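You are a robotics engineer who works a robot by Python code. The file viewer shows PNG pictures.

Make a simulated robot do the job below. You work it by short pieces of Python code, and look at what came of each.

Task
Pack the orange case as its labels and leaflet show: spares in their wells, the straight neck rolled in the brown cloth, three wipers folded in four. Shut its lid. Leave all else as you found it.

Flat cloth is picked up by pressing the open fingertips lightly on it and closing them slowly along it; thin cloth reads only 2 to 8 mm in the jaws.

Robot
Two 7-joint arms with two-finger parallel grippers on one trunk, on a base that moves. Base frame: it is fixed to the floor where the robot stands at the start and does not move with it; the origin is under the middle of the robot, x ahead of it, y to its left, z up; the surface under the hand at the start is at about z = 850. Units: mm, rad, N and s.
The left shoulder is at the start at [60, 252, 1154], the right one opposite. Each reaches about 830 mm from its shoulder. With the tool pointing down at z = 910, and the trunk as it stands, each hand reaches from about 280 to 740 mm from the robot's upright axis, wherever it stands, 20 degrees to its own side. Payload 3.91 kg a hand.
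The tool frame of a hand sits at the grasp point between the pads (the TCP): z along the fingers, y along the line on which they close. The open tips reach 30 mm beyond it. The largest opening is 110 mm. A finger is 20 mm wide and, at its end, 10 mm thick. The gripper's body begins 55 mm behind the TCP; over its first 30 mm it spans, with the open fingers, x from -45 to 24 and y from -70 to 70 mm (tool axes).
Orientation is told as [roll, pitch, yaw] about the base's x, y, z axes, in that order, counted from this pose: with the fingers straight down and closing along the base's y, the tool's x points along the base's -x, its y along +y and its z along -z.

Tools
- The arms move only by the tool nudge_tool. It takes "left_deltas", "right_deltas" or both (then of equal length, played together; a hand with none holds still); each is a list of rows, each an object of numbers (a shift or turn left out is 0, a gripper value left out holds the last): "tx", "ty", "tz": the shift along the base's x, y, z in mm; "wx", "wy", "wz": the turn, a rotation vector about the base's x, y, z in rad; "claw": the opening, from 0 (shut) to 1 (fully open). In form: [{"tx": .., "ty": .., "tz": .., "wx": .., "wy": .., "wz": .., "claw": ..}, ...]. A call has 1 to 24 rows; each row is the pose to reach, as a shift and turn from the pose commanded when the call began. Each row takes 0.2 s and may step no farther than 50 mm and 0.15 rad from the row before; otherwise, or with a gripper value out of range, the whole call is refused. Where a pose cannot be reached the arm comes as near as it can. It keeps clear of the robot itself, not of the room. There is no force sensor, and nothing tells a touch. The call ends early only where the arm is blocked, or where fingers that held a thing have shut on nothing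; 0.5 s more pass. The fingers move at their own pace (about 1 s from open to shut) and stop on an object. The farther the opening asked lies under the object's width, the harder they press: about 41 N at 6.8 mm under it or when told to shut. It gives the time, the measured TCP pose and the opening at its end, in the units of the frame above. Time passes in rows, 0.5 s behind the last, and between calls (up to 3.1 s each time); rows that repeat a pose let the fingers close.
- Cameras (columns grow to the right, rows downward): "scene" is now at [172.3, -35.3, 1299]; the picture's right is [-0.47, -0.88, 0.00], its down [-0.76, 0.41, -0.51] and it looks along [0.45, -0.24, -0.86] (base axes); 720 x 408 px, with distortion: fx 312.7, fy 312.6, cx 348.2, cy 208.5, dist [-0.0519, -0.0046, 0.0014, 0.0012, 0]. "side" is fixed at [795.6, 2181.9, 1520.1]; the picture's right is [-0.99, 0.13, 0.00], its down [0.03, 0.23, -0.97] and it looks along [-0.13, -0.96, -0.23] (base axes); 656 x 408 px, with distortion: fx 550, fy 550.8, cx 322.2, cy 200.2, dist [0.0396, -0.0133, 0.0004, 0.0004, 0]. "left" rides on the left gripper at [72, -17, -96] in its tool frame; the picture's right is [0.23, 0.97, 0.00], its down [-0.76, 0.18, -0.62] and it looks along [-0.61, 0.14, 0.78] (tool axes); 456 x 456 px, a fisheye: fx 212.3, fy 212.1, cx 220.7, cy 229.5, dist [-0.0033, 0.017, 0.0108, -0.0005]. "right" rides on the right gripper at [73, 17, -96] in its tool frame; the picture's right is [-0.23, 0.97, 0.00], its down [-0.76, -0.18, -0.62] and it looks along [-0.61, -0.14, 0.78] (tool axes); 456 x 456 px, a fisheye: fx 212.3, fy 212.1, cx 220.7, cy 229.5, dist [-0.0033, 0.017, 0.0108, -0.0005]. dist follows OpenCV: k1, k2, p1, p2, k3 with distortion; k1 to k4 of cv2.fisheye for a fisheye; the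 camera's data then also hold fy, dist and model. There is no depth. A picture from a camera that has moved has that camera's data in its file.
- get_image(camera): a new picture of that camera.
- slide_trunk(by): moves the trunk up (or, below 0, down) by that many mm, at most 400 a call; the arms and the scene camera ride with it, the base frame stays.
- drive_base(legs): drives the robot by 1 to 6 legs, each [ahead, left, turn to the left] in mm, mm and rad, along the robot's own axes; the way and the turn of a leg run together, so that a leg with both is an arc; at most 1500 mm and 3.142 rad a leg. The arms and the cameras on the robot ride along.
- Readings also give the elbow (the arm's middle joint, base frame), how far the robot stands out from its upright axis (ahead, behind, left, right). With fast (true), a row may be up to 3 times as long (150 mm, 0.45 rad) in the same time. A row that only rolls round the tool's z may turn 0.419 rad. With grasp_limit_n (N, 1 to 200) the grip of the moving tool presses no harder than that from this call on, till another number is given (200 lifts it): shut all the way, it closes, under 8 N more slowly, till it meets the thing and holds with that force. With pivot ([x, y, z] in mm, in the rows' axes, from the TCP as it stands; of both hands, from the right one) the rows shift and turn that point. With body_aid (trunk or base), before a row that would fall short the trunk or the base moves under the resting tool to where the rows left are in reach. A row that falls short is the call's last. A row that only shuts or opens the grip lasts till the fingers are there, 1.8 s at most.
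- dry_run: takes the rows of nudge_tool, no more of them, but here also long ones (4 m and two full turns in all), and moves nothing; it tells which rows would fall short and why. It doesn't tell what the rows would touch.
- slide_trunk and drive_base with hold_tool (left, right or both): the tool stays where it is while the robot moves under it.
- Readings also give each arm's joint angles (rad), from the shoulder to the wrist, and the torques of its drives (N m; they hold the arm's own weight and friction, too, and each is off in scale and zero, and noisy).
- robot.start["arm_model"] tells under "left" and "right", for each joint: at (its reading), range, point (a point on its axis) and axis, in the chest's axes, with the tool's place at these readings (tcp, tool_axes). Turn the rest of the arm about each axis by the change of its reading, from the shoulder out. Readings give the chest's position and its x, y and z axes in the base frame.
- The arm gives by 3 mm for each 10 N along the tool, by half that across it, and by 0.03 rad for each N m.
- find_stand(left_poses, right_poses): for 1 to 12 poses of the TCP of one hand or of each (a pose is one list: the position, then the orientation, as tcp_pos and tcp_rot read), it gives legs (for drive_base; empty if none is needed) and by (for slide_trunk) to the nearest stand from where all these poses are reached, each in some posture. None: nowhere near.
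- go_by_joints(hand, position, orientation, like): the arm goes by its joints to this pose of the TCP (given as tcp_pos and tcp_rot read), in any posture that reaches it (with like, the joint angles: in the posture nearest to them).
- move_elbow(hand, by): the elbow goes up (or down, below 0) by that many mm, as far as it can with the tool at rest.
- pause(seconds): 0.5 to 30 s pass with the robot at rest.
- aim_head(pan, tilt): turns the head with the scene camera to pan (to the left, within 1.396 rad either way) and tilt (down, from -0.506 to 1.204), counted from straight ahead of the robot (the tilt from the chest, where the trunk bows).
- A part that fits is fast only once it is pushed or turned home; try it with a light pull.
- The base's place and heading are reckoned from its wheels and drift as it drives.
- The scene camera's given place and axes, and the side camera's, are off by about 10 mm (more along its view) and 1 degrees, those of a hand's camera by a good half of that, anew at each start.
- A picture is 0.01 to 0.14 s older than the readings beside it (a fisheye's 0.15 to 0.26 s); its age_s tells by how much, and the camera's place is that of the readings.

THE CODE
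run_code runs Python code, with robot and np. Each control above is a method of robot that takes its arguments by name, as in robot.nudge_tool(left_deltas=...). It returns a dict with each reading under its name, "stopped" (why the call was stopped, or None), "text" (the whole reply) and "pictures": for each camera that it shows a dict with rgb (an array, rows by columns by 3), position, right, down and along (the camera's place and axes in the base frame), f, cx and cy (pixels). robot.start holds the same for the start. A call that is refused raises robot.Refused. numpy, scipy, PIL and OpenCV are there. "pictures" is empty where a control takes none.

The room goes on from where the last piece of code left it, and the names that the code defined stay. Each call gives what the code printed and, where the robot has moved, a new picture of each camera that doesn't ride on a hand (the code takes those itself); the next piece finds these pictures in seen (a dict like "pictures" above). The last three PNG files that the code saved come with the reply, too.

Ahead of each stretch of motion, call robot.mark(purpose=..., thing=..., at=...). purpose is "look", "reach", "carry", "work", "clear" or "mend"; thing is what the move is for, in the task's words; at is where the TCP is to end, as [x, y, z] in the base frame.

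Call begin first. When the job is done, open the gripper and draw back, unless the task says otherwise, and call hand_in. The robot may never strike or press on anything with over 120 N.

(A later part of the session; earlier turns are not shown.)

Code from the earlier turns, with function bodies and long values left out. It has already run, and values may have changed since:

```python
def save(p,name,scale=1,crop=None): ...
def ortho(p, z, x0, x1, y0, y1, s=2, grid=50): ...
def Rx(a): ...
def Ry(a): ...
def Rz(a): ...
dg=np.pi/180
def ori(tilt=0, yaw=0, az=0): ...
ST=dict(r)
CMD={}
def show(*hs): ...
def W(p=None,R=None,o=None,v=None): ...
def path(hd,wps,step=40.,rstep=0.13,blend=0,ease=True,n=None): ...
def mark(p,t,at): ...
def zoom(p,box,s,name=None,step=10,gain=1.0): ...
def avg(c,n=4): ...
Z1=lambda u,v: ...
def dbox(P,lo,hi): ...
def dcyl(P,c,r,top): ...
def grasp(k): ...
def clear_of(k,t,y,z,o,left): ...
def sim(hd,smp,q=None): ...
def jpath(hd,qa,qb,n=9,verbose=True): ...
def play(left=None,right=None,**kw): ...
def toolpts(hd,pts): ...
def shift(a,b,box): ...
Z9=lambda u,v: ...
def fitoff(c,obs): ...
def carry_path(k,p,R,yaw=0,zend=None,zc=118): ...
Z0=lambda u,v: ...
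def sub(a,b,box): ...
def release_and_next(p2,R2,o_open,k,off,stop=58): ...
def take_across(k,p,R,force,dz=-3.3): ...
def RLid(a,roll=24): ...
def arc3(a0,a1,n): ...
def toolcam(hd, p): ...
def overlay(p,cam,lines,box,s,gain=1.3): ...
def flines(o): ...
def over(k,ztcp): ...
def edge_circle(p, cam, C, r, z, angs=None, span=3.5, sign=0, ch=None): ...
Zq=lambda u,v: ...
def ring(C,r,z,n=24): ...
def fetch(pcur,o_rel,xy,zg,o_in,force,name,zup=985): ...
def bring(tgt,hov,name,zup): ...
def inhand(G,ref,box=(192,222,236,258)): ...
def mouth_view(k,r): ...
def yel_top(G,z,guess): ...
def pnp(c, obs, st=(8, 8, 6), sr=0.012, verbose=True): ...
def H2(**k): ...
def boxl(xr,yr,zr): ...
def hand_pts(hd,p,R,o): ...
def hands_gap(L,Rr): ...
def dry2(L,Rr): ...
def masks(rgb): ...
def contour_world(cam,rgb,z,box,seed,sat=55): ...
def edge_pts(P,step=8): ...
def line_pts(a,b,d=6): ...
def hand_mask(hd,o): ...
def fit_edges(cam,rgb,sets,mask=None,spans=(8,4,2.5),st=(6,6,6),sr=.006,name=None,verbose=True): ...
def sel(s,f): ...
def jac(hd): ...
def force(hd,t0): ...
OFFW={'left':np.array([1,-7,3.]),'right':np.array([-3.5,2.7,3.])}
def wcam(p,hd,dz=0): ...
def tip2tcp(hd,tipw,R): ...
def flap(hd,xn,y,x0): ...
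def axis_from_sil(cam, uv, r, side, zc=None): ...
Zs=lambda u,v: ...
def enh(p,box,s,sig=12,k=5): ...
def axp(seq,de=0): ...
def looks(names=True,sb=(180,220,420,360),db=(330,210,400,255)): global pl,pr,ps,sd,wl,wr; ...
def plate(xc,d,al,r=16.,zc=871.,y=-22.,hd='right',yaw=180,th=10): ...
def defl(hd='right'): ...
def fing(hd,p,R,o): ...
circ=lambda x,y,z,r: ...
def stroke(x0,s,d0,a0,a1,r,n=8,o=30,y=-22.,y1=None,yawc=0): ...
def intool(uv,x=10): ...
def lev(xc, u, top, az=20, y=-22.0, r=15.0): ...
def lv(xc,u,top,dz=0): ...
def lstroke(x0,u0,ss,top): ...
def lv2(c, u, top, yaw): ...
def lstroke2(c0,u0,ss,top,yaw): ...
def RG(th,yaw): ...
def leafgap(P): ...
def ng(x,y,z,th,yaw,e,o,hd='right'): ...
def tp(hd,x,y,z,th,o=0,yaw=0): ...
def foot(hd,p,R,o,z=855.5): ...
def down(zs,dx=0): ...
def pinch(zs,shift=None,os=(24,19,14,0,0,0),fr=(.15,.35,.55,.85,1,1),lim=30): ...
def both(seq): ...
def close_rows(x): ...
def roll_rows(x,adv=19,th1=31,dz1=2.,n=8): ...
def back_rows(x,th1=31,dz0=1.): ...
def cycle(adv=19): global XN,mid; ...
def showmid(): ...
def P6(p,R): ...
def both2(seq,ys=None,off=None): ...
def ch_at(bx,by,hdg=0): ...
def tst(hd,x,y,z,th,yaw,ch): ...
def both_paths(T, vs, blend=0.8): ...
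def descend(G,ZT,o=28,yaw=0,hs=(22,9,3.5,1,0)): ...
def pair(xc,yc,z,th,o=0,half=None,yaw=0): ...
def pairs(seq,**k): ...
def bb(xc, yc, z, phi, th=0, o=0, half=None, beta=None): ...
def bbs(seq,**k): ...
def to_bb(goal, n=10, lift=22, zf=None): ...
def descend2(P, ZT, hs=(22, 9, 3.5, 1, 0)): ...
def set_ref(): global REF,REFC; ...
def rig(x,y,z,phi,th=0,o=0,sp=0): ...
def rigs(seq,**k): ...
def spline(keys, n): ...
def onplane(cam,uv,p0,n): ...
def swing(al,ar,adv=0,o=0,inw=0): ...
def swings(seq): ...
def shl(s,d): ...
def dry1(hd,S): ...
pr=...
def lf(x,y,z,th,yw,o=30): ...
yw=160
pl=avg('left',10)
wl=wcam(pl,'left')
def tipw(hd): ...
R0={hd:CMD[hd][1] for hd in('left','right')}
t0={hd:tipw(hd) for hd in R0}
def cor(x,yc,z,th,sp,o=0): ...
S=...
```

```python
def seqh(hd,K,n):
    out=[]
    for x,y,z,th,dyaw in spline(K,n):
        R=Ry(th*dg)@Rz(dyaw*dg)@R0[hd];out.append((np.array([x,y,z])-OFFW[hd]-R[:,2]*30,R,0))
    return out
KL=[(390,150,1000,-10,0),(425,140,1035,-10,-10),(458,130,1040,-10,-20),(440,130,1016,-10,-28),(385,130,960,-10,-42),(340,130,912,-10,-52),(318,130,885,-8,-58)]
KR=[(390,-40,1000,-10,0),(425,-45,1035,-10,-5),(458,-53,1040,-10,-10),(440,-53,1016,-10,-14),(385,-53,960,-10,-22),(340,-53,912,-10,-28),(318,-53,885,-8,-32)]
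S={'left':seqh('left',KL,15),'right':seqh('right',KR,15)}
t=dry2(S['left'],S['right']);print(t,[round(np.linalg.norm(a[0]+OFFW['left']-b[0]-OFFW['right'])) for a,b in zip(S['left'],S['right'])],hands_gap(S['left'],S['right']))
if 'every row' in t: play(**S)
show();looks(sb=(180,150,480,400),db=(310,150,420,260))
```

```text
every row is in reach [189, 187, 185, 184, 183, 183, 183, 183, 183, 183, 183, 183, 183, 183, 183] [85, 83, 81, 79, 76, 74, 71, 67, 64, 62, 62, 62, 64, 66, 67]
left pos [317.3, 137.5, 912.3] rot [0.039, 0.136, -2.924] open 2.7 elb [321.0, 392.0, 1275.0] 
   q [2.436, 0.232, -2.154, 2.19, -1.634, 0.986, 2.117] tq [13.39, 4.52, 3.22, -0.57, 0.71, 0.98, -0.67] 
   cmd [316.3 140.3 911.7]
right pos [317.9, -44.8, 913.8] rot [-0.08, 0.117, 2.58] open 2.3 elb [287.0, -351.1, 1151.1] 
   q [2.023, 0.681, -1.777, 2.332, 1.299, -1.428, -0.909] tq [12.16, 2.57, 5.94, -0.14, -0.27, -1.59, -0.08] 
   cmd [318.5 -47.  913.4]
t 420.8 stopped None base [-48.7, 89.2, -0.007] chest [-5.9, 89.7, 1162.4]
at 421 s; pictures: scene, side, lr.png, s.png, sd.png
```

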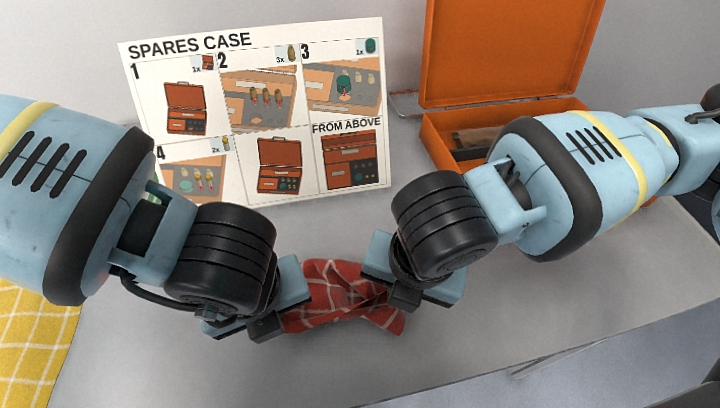

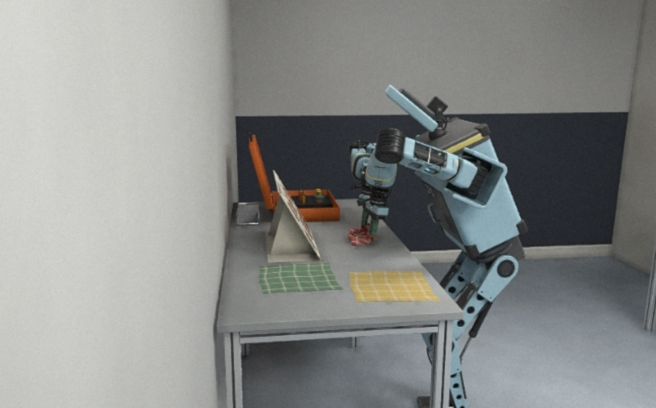

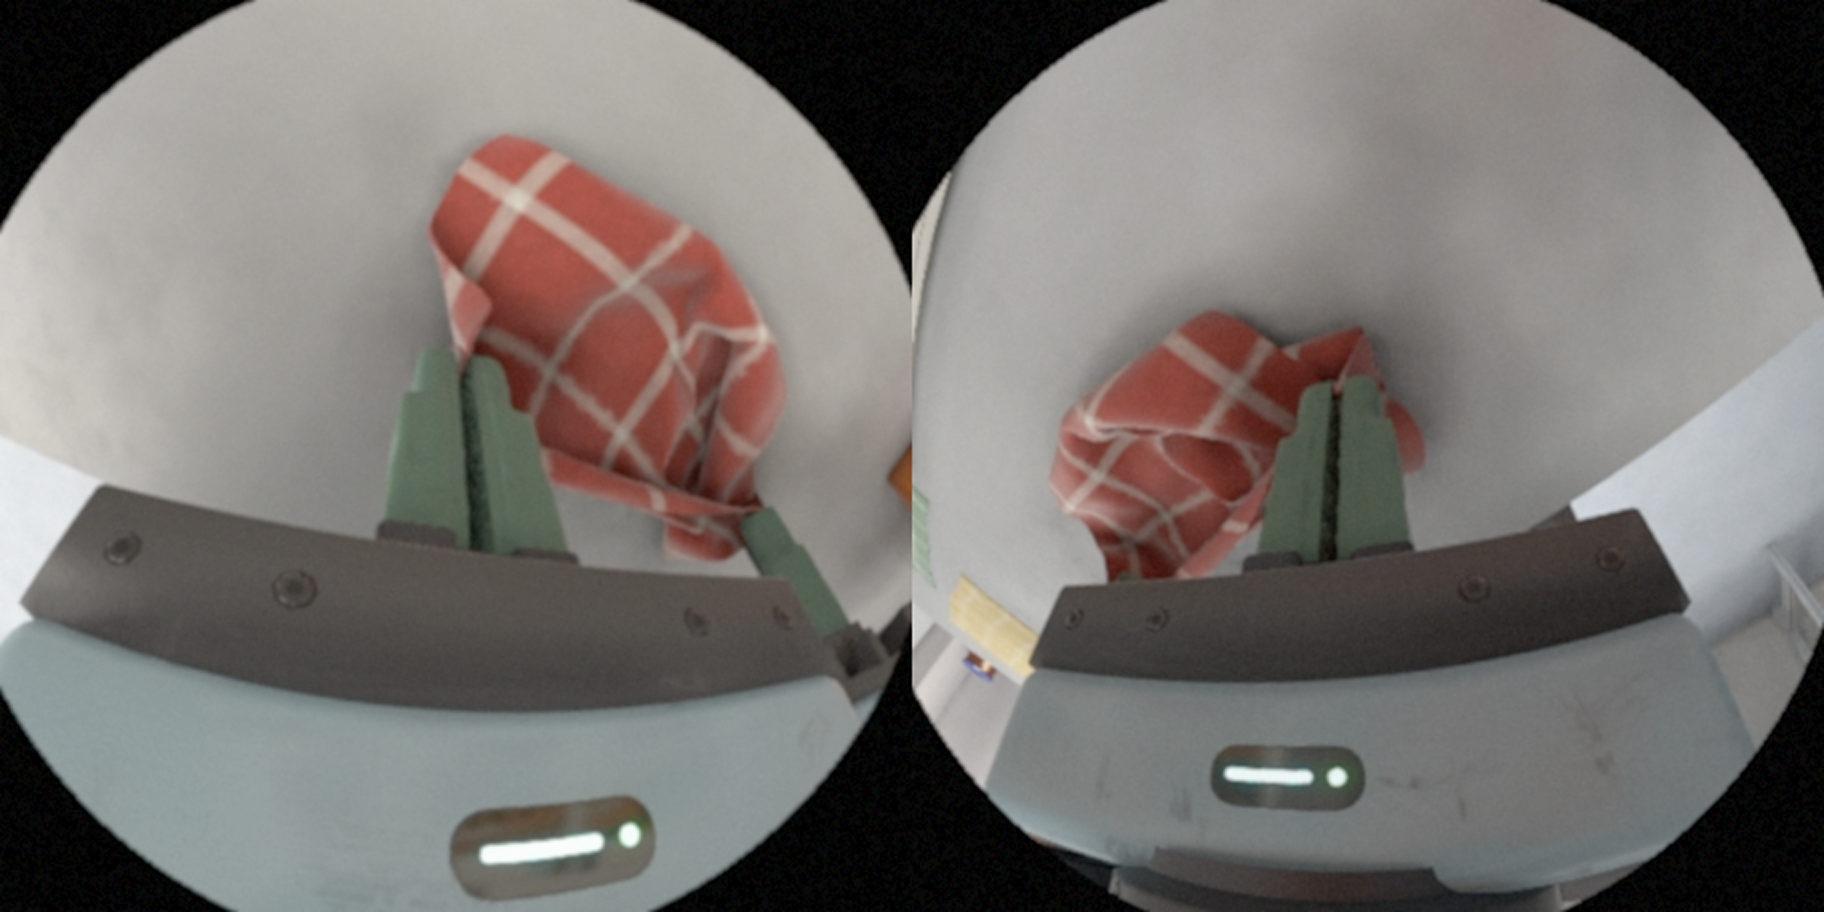

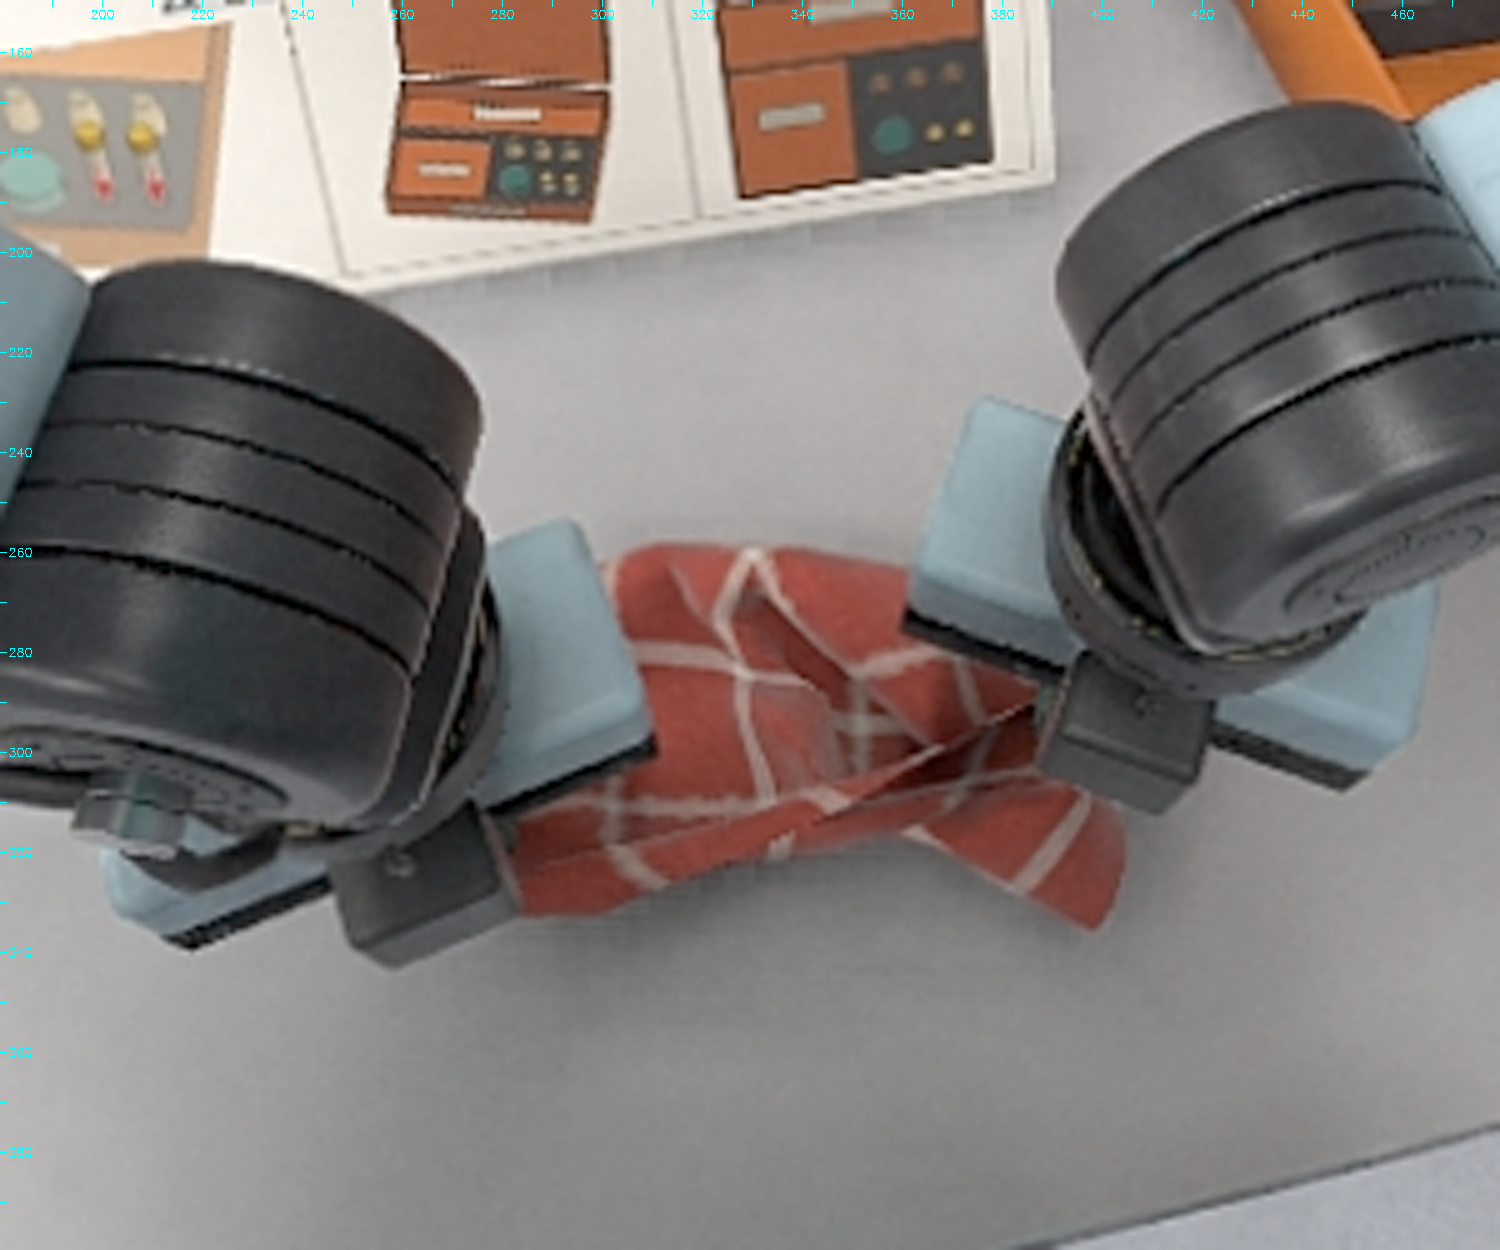

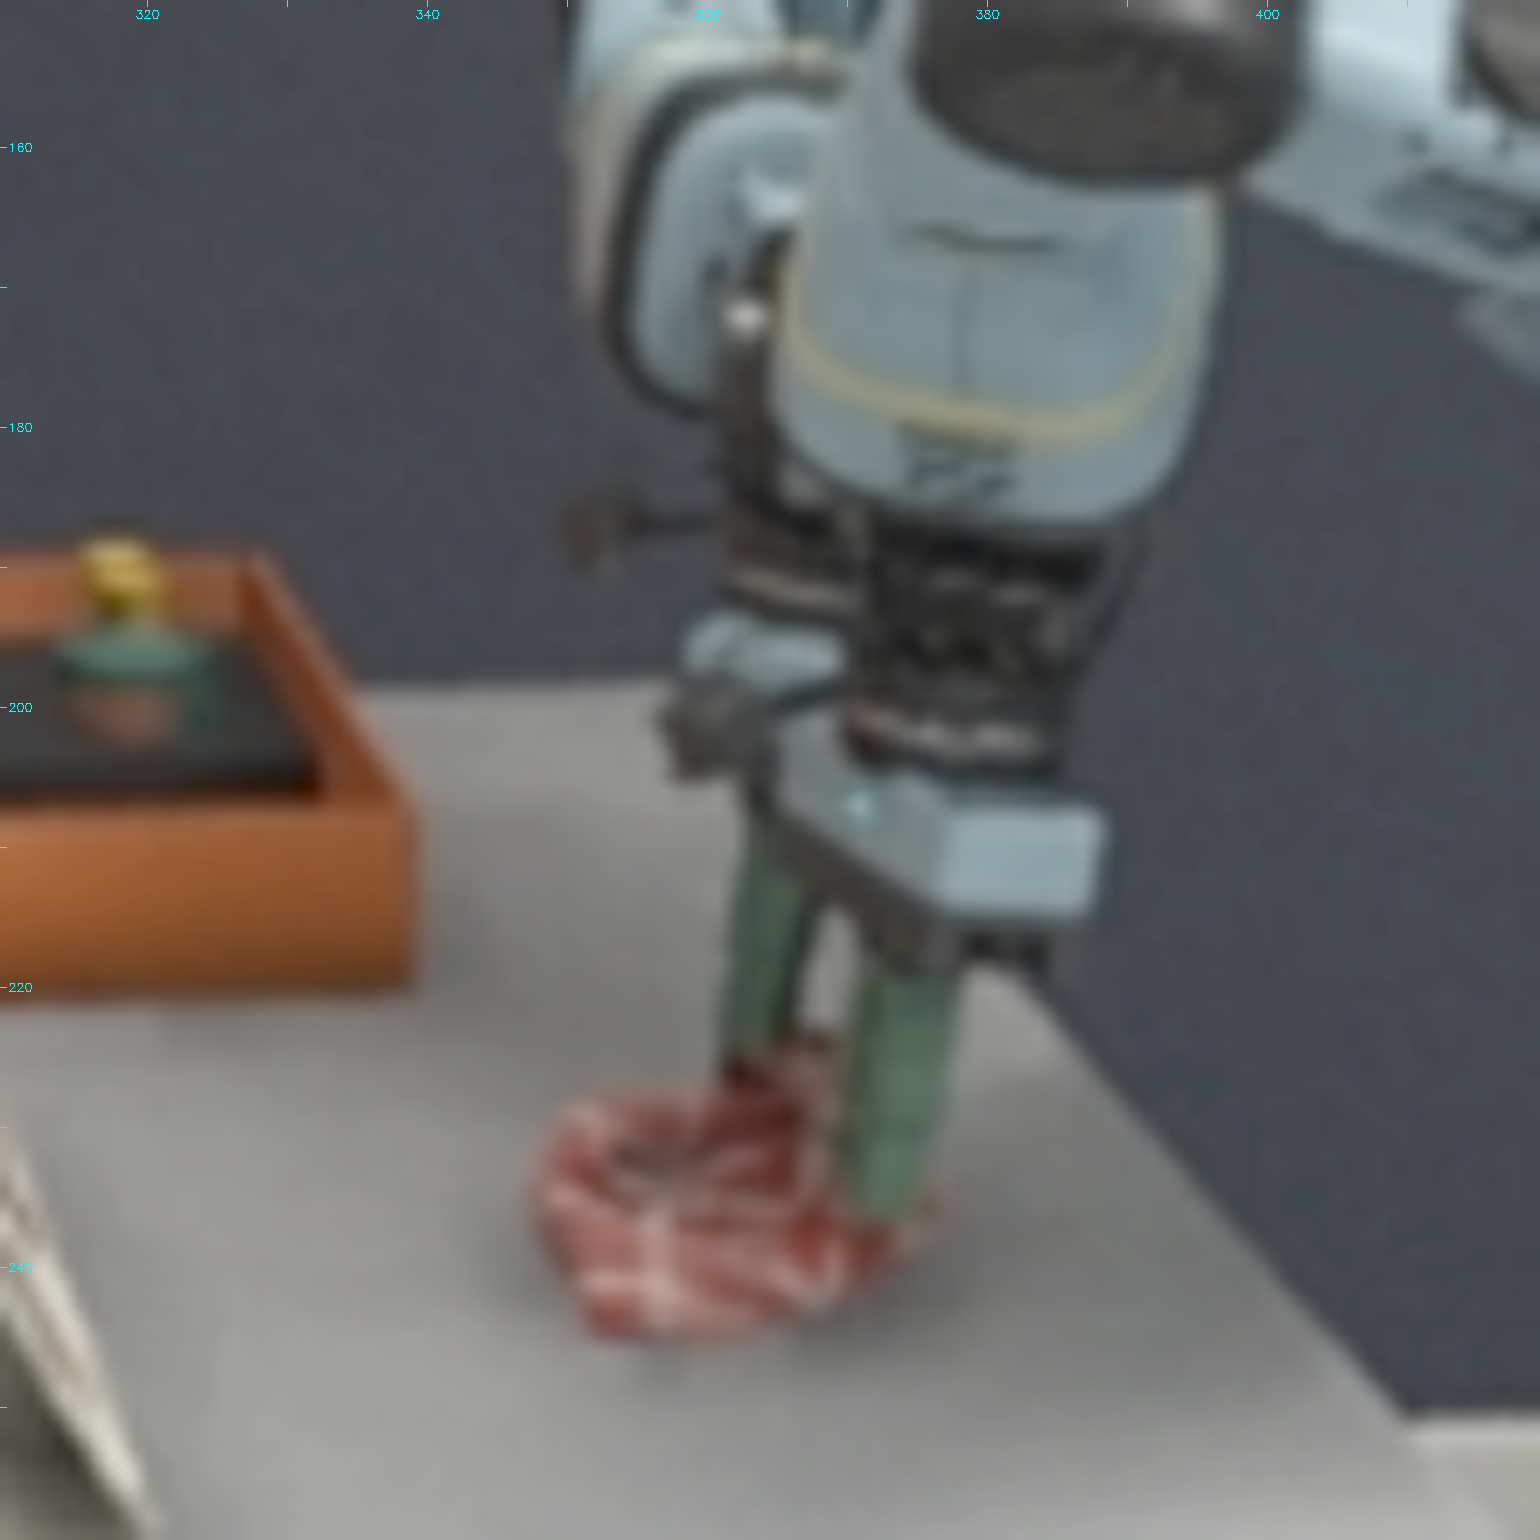

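```python
mark('mend','red wiper',[400,150,1200])
def Ps(hd,tip,R,o): return (np.array(tip,float)-OFFW[hd]-R[:,2]*30,R,o)
p,R,_=CMD['right'];p=p+[0,4,0]
play(right=[(p,R,8),(p,R,24),(p+[0,-4,6],R,30)])
RL1=Rx(-50*dg)@ori(0,200);RR1=Rx(50*dg)@ori(0,90)
L=path('left',[W(Ps('left',(330,135,940),CMD['left'][1],0)[0],None,0,22),W(*Ps('left',(370,125,1080),Rx(-28*dg)@ori(0,196),0),38),W(*Ps('left',(390,110,1200),RL1,0),38)],blend=.9)
Rr=path('right',[W(CMD['right'][0]+[0,-15,35],None,30,22),W(*Ps('right',(360,-60,975),Rx(25*dg)@ori(0,115),30),30),W(*Ps('right',(385,-30,990),RR1,30),30)],blend=.9,n=len(L))
t=dry2(L,Rr);print(len(L),len(Rr),t,hands_gap(L,Rr))
if 'every row' in t: play(left=L,right=Rr)
show();looks(sb=(180,100,480,400),db=(310,130,420,260))
```

```text
11 14 every row is in reach [72, 80, 89, 105, 125, 151, 161, 168, 179, 197, 209, 211, 214, 215]
left pos [393.8, 142.5, 1216.6] rot [0.839, -0.262, -2.913] open 2.3 elb [247.0, 551.0, 1269.0] 
   q [2.473, 0.771, -1.583, 1.881, -0.771, 0.969, 1.415] tq [15.01, 0.76, 8.24, -3.03, 0.63, -1.16, -0.41] 
   cmd [ 392.5  143.3 1216.3]
right pos [390.1, -47.5, 1008.1] rot [0.002, -0.875, 1.566] open 29.6 elb [199.1, -437.1, 1125.0] 
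   q [1.841, 1.045, -1.443, 2.063, 2.047, -0.885, -0.761] tq [11.88, 1.29, 9.5, 1.27, 0.48, 0.57, -0.09] 
   cmd [ 389.7  -47.  1008. ]
t 425.3 stopped None base [-48.7, 89.2, -0.007] chest [-5.7, 89.8, 1162.5]
at 427 s; pictures: scene, side, lr.png, s.png, sd.png
```

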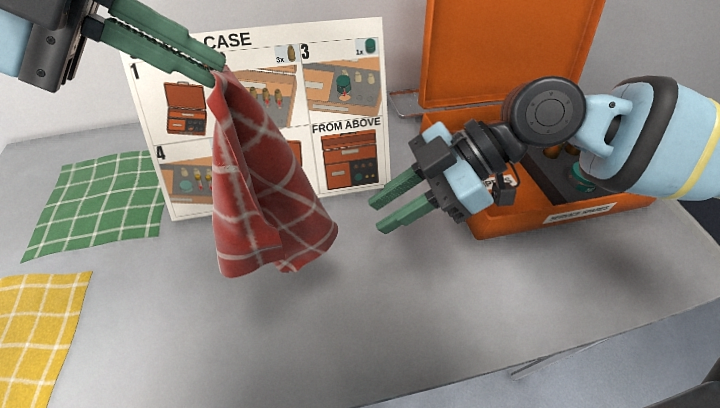

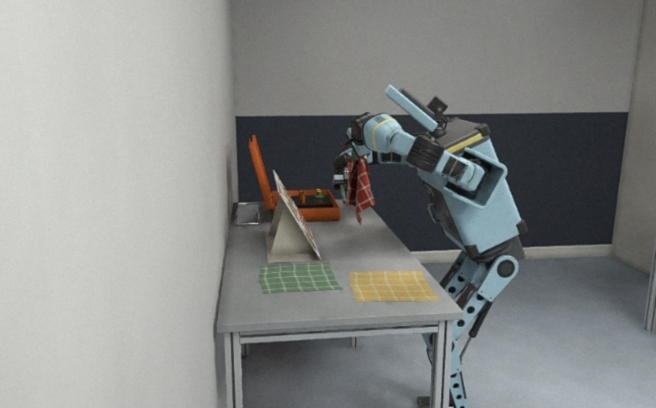

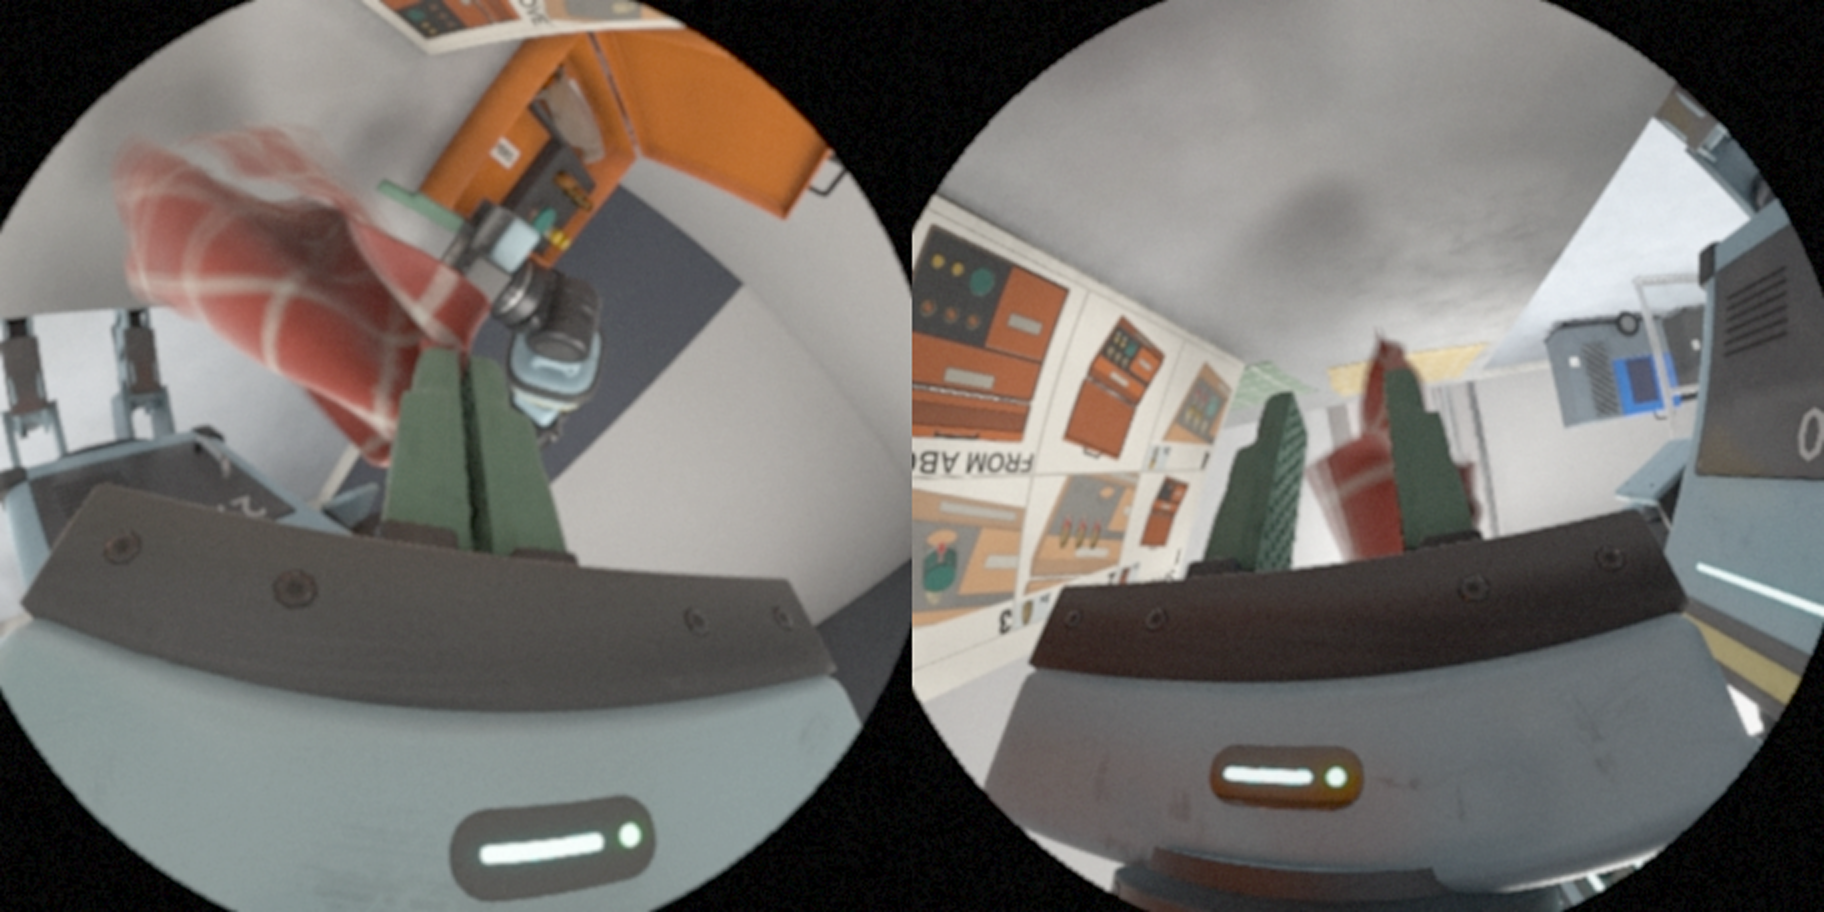

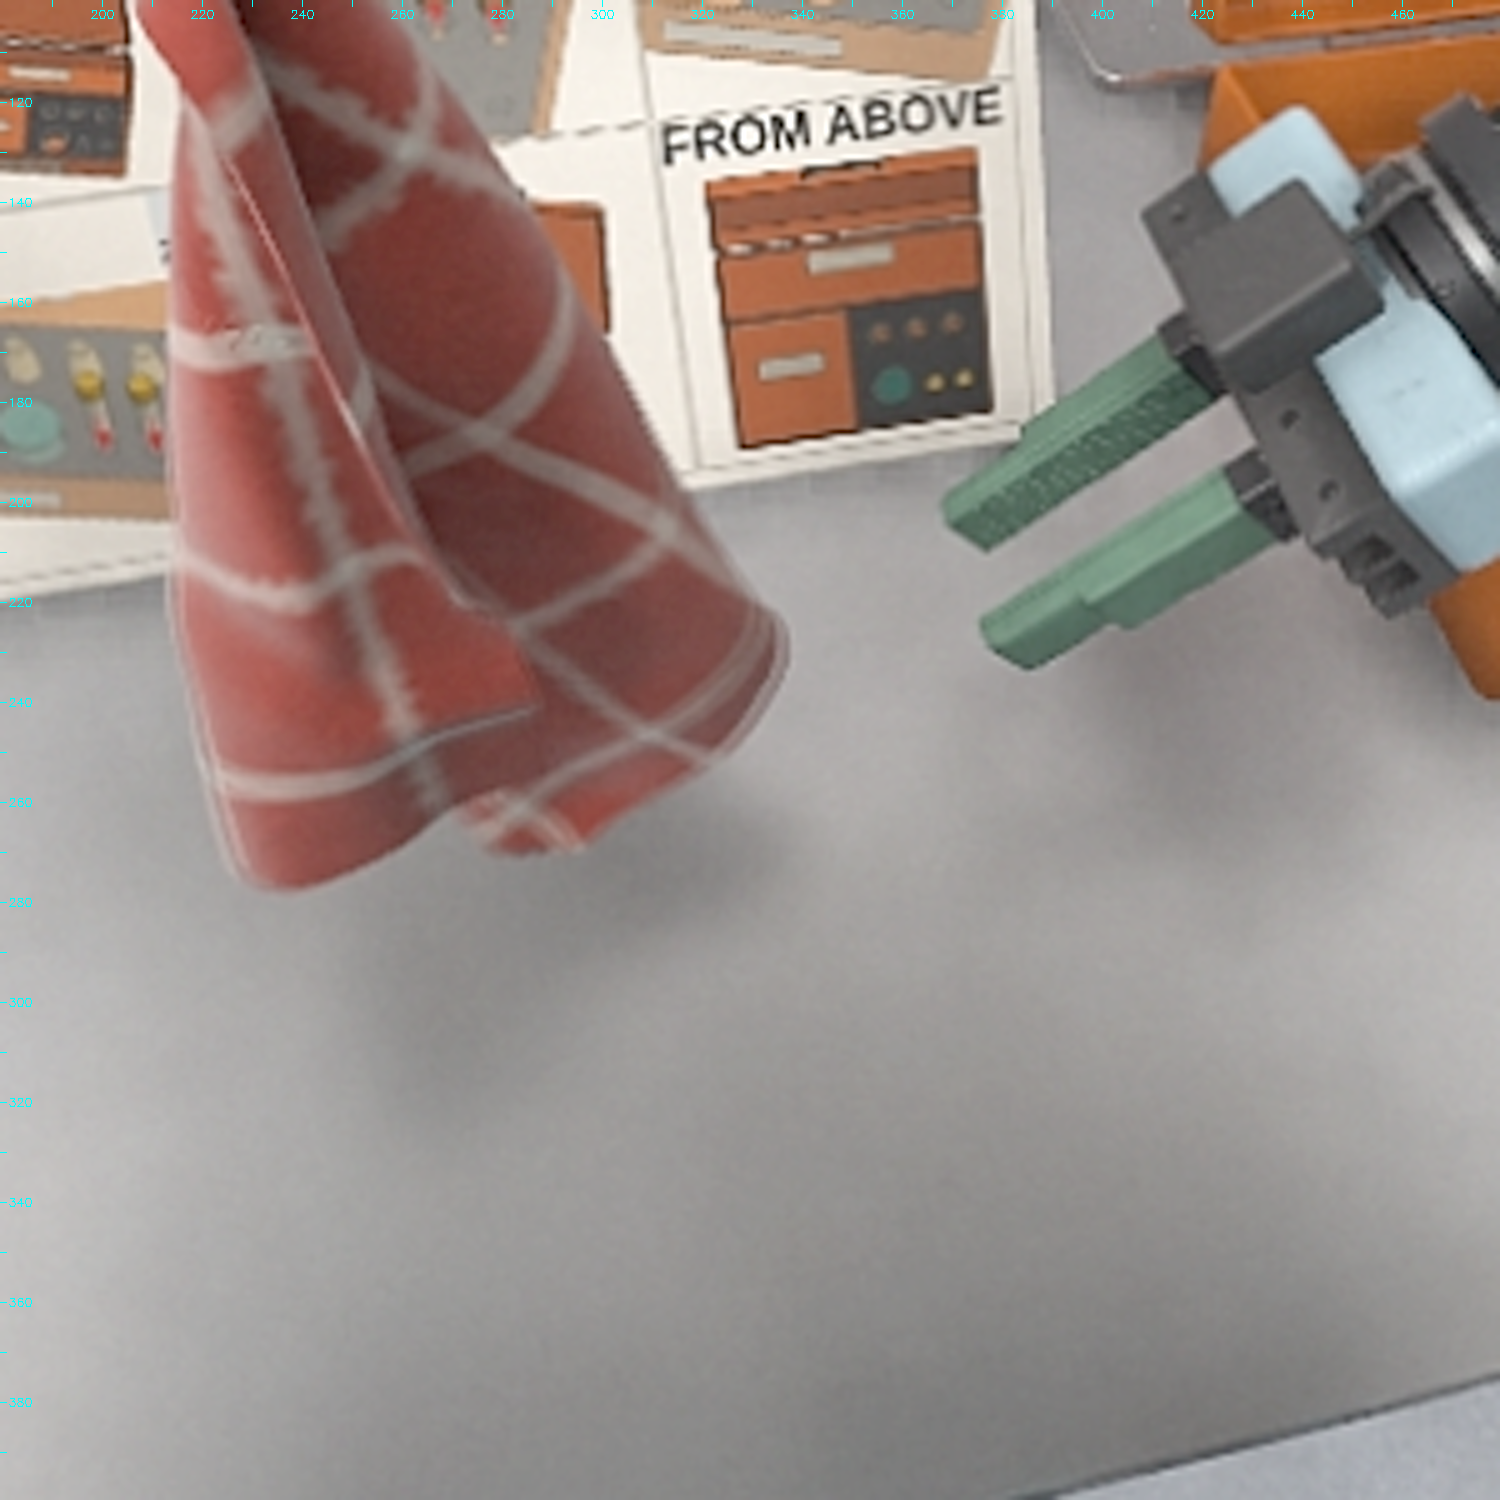

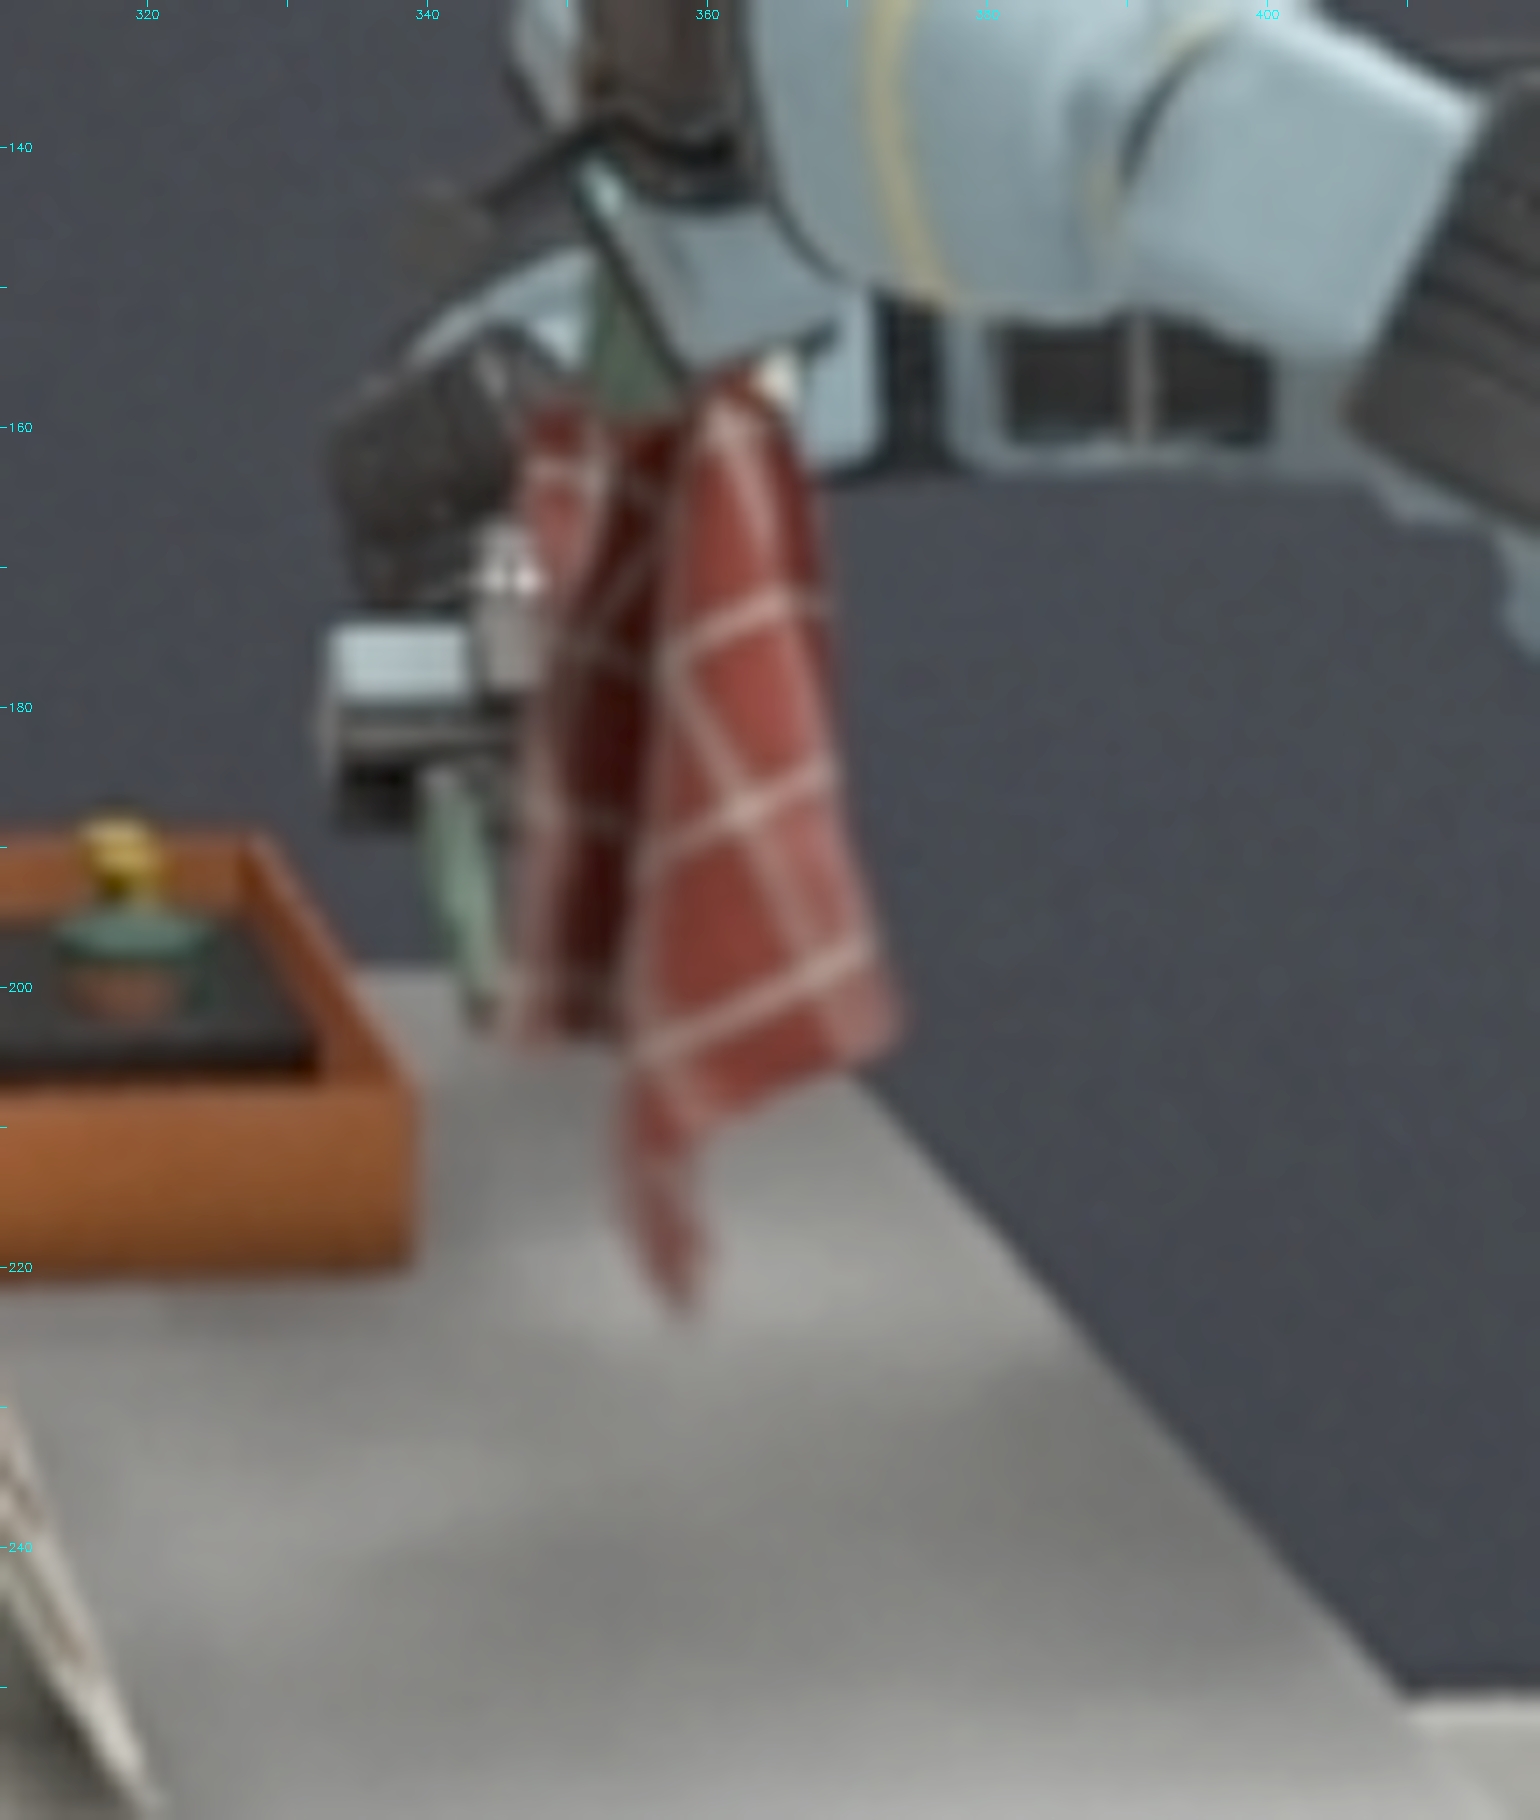

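```python
looks(sb=(180,100,420,320),db=(320,140,400,240))
a=zoom(pl,(30,40,260,260),4,gain=1.3);b=zoom(pr,(160,140,320,290),6,gain=1.3)
save(np.hstack([a,b[:a.shape[0]]]),'lr.png')
```

```text
at 430 s; pictures: s.png, sd.png, lr.png
```

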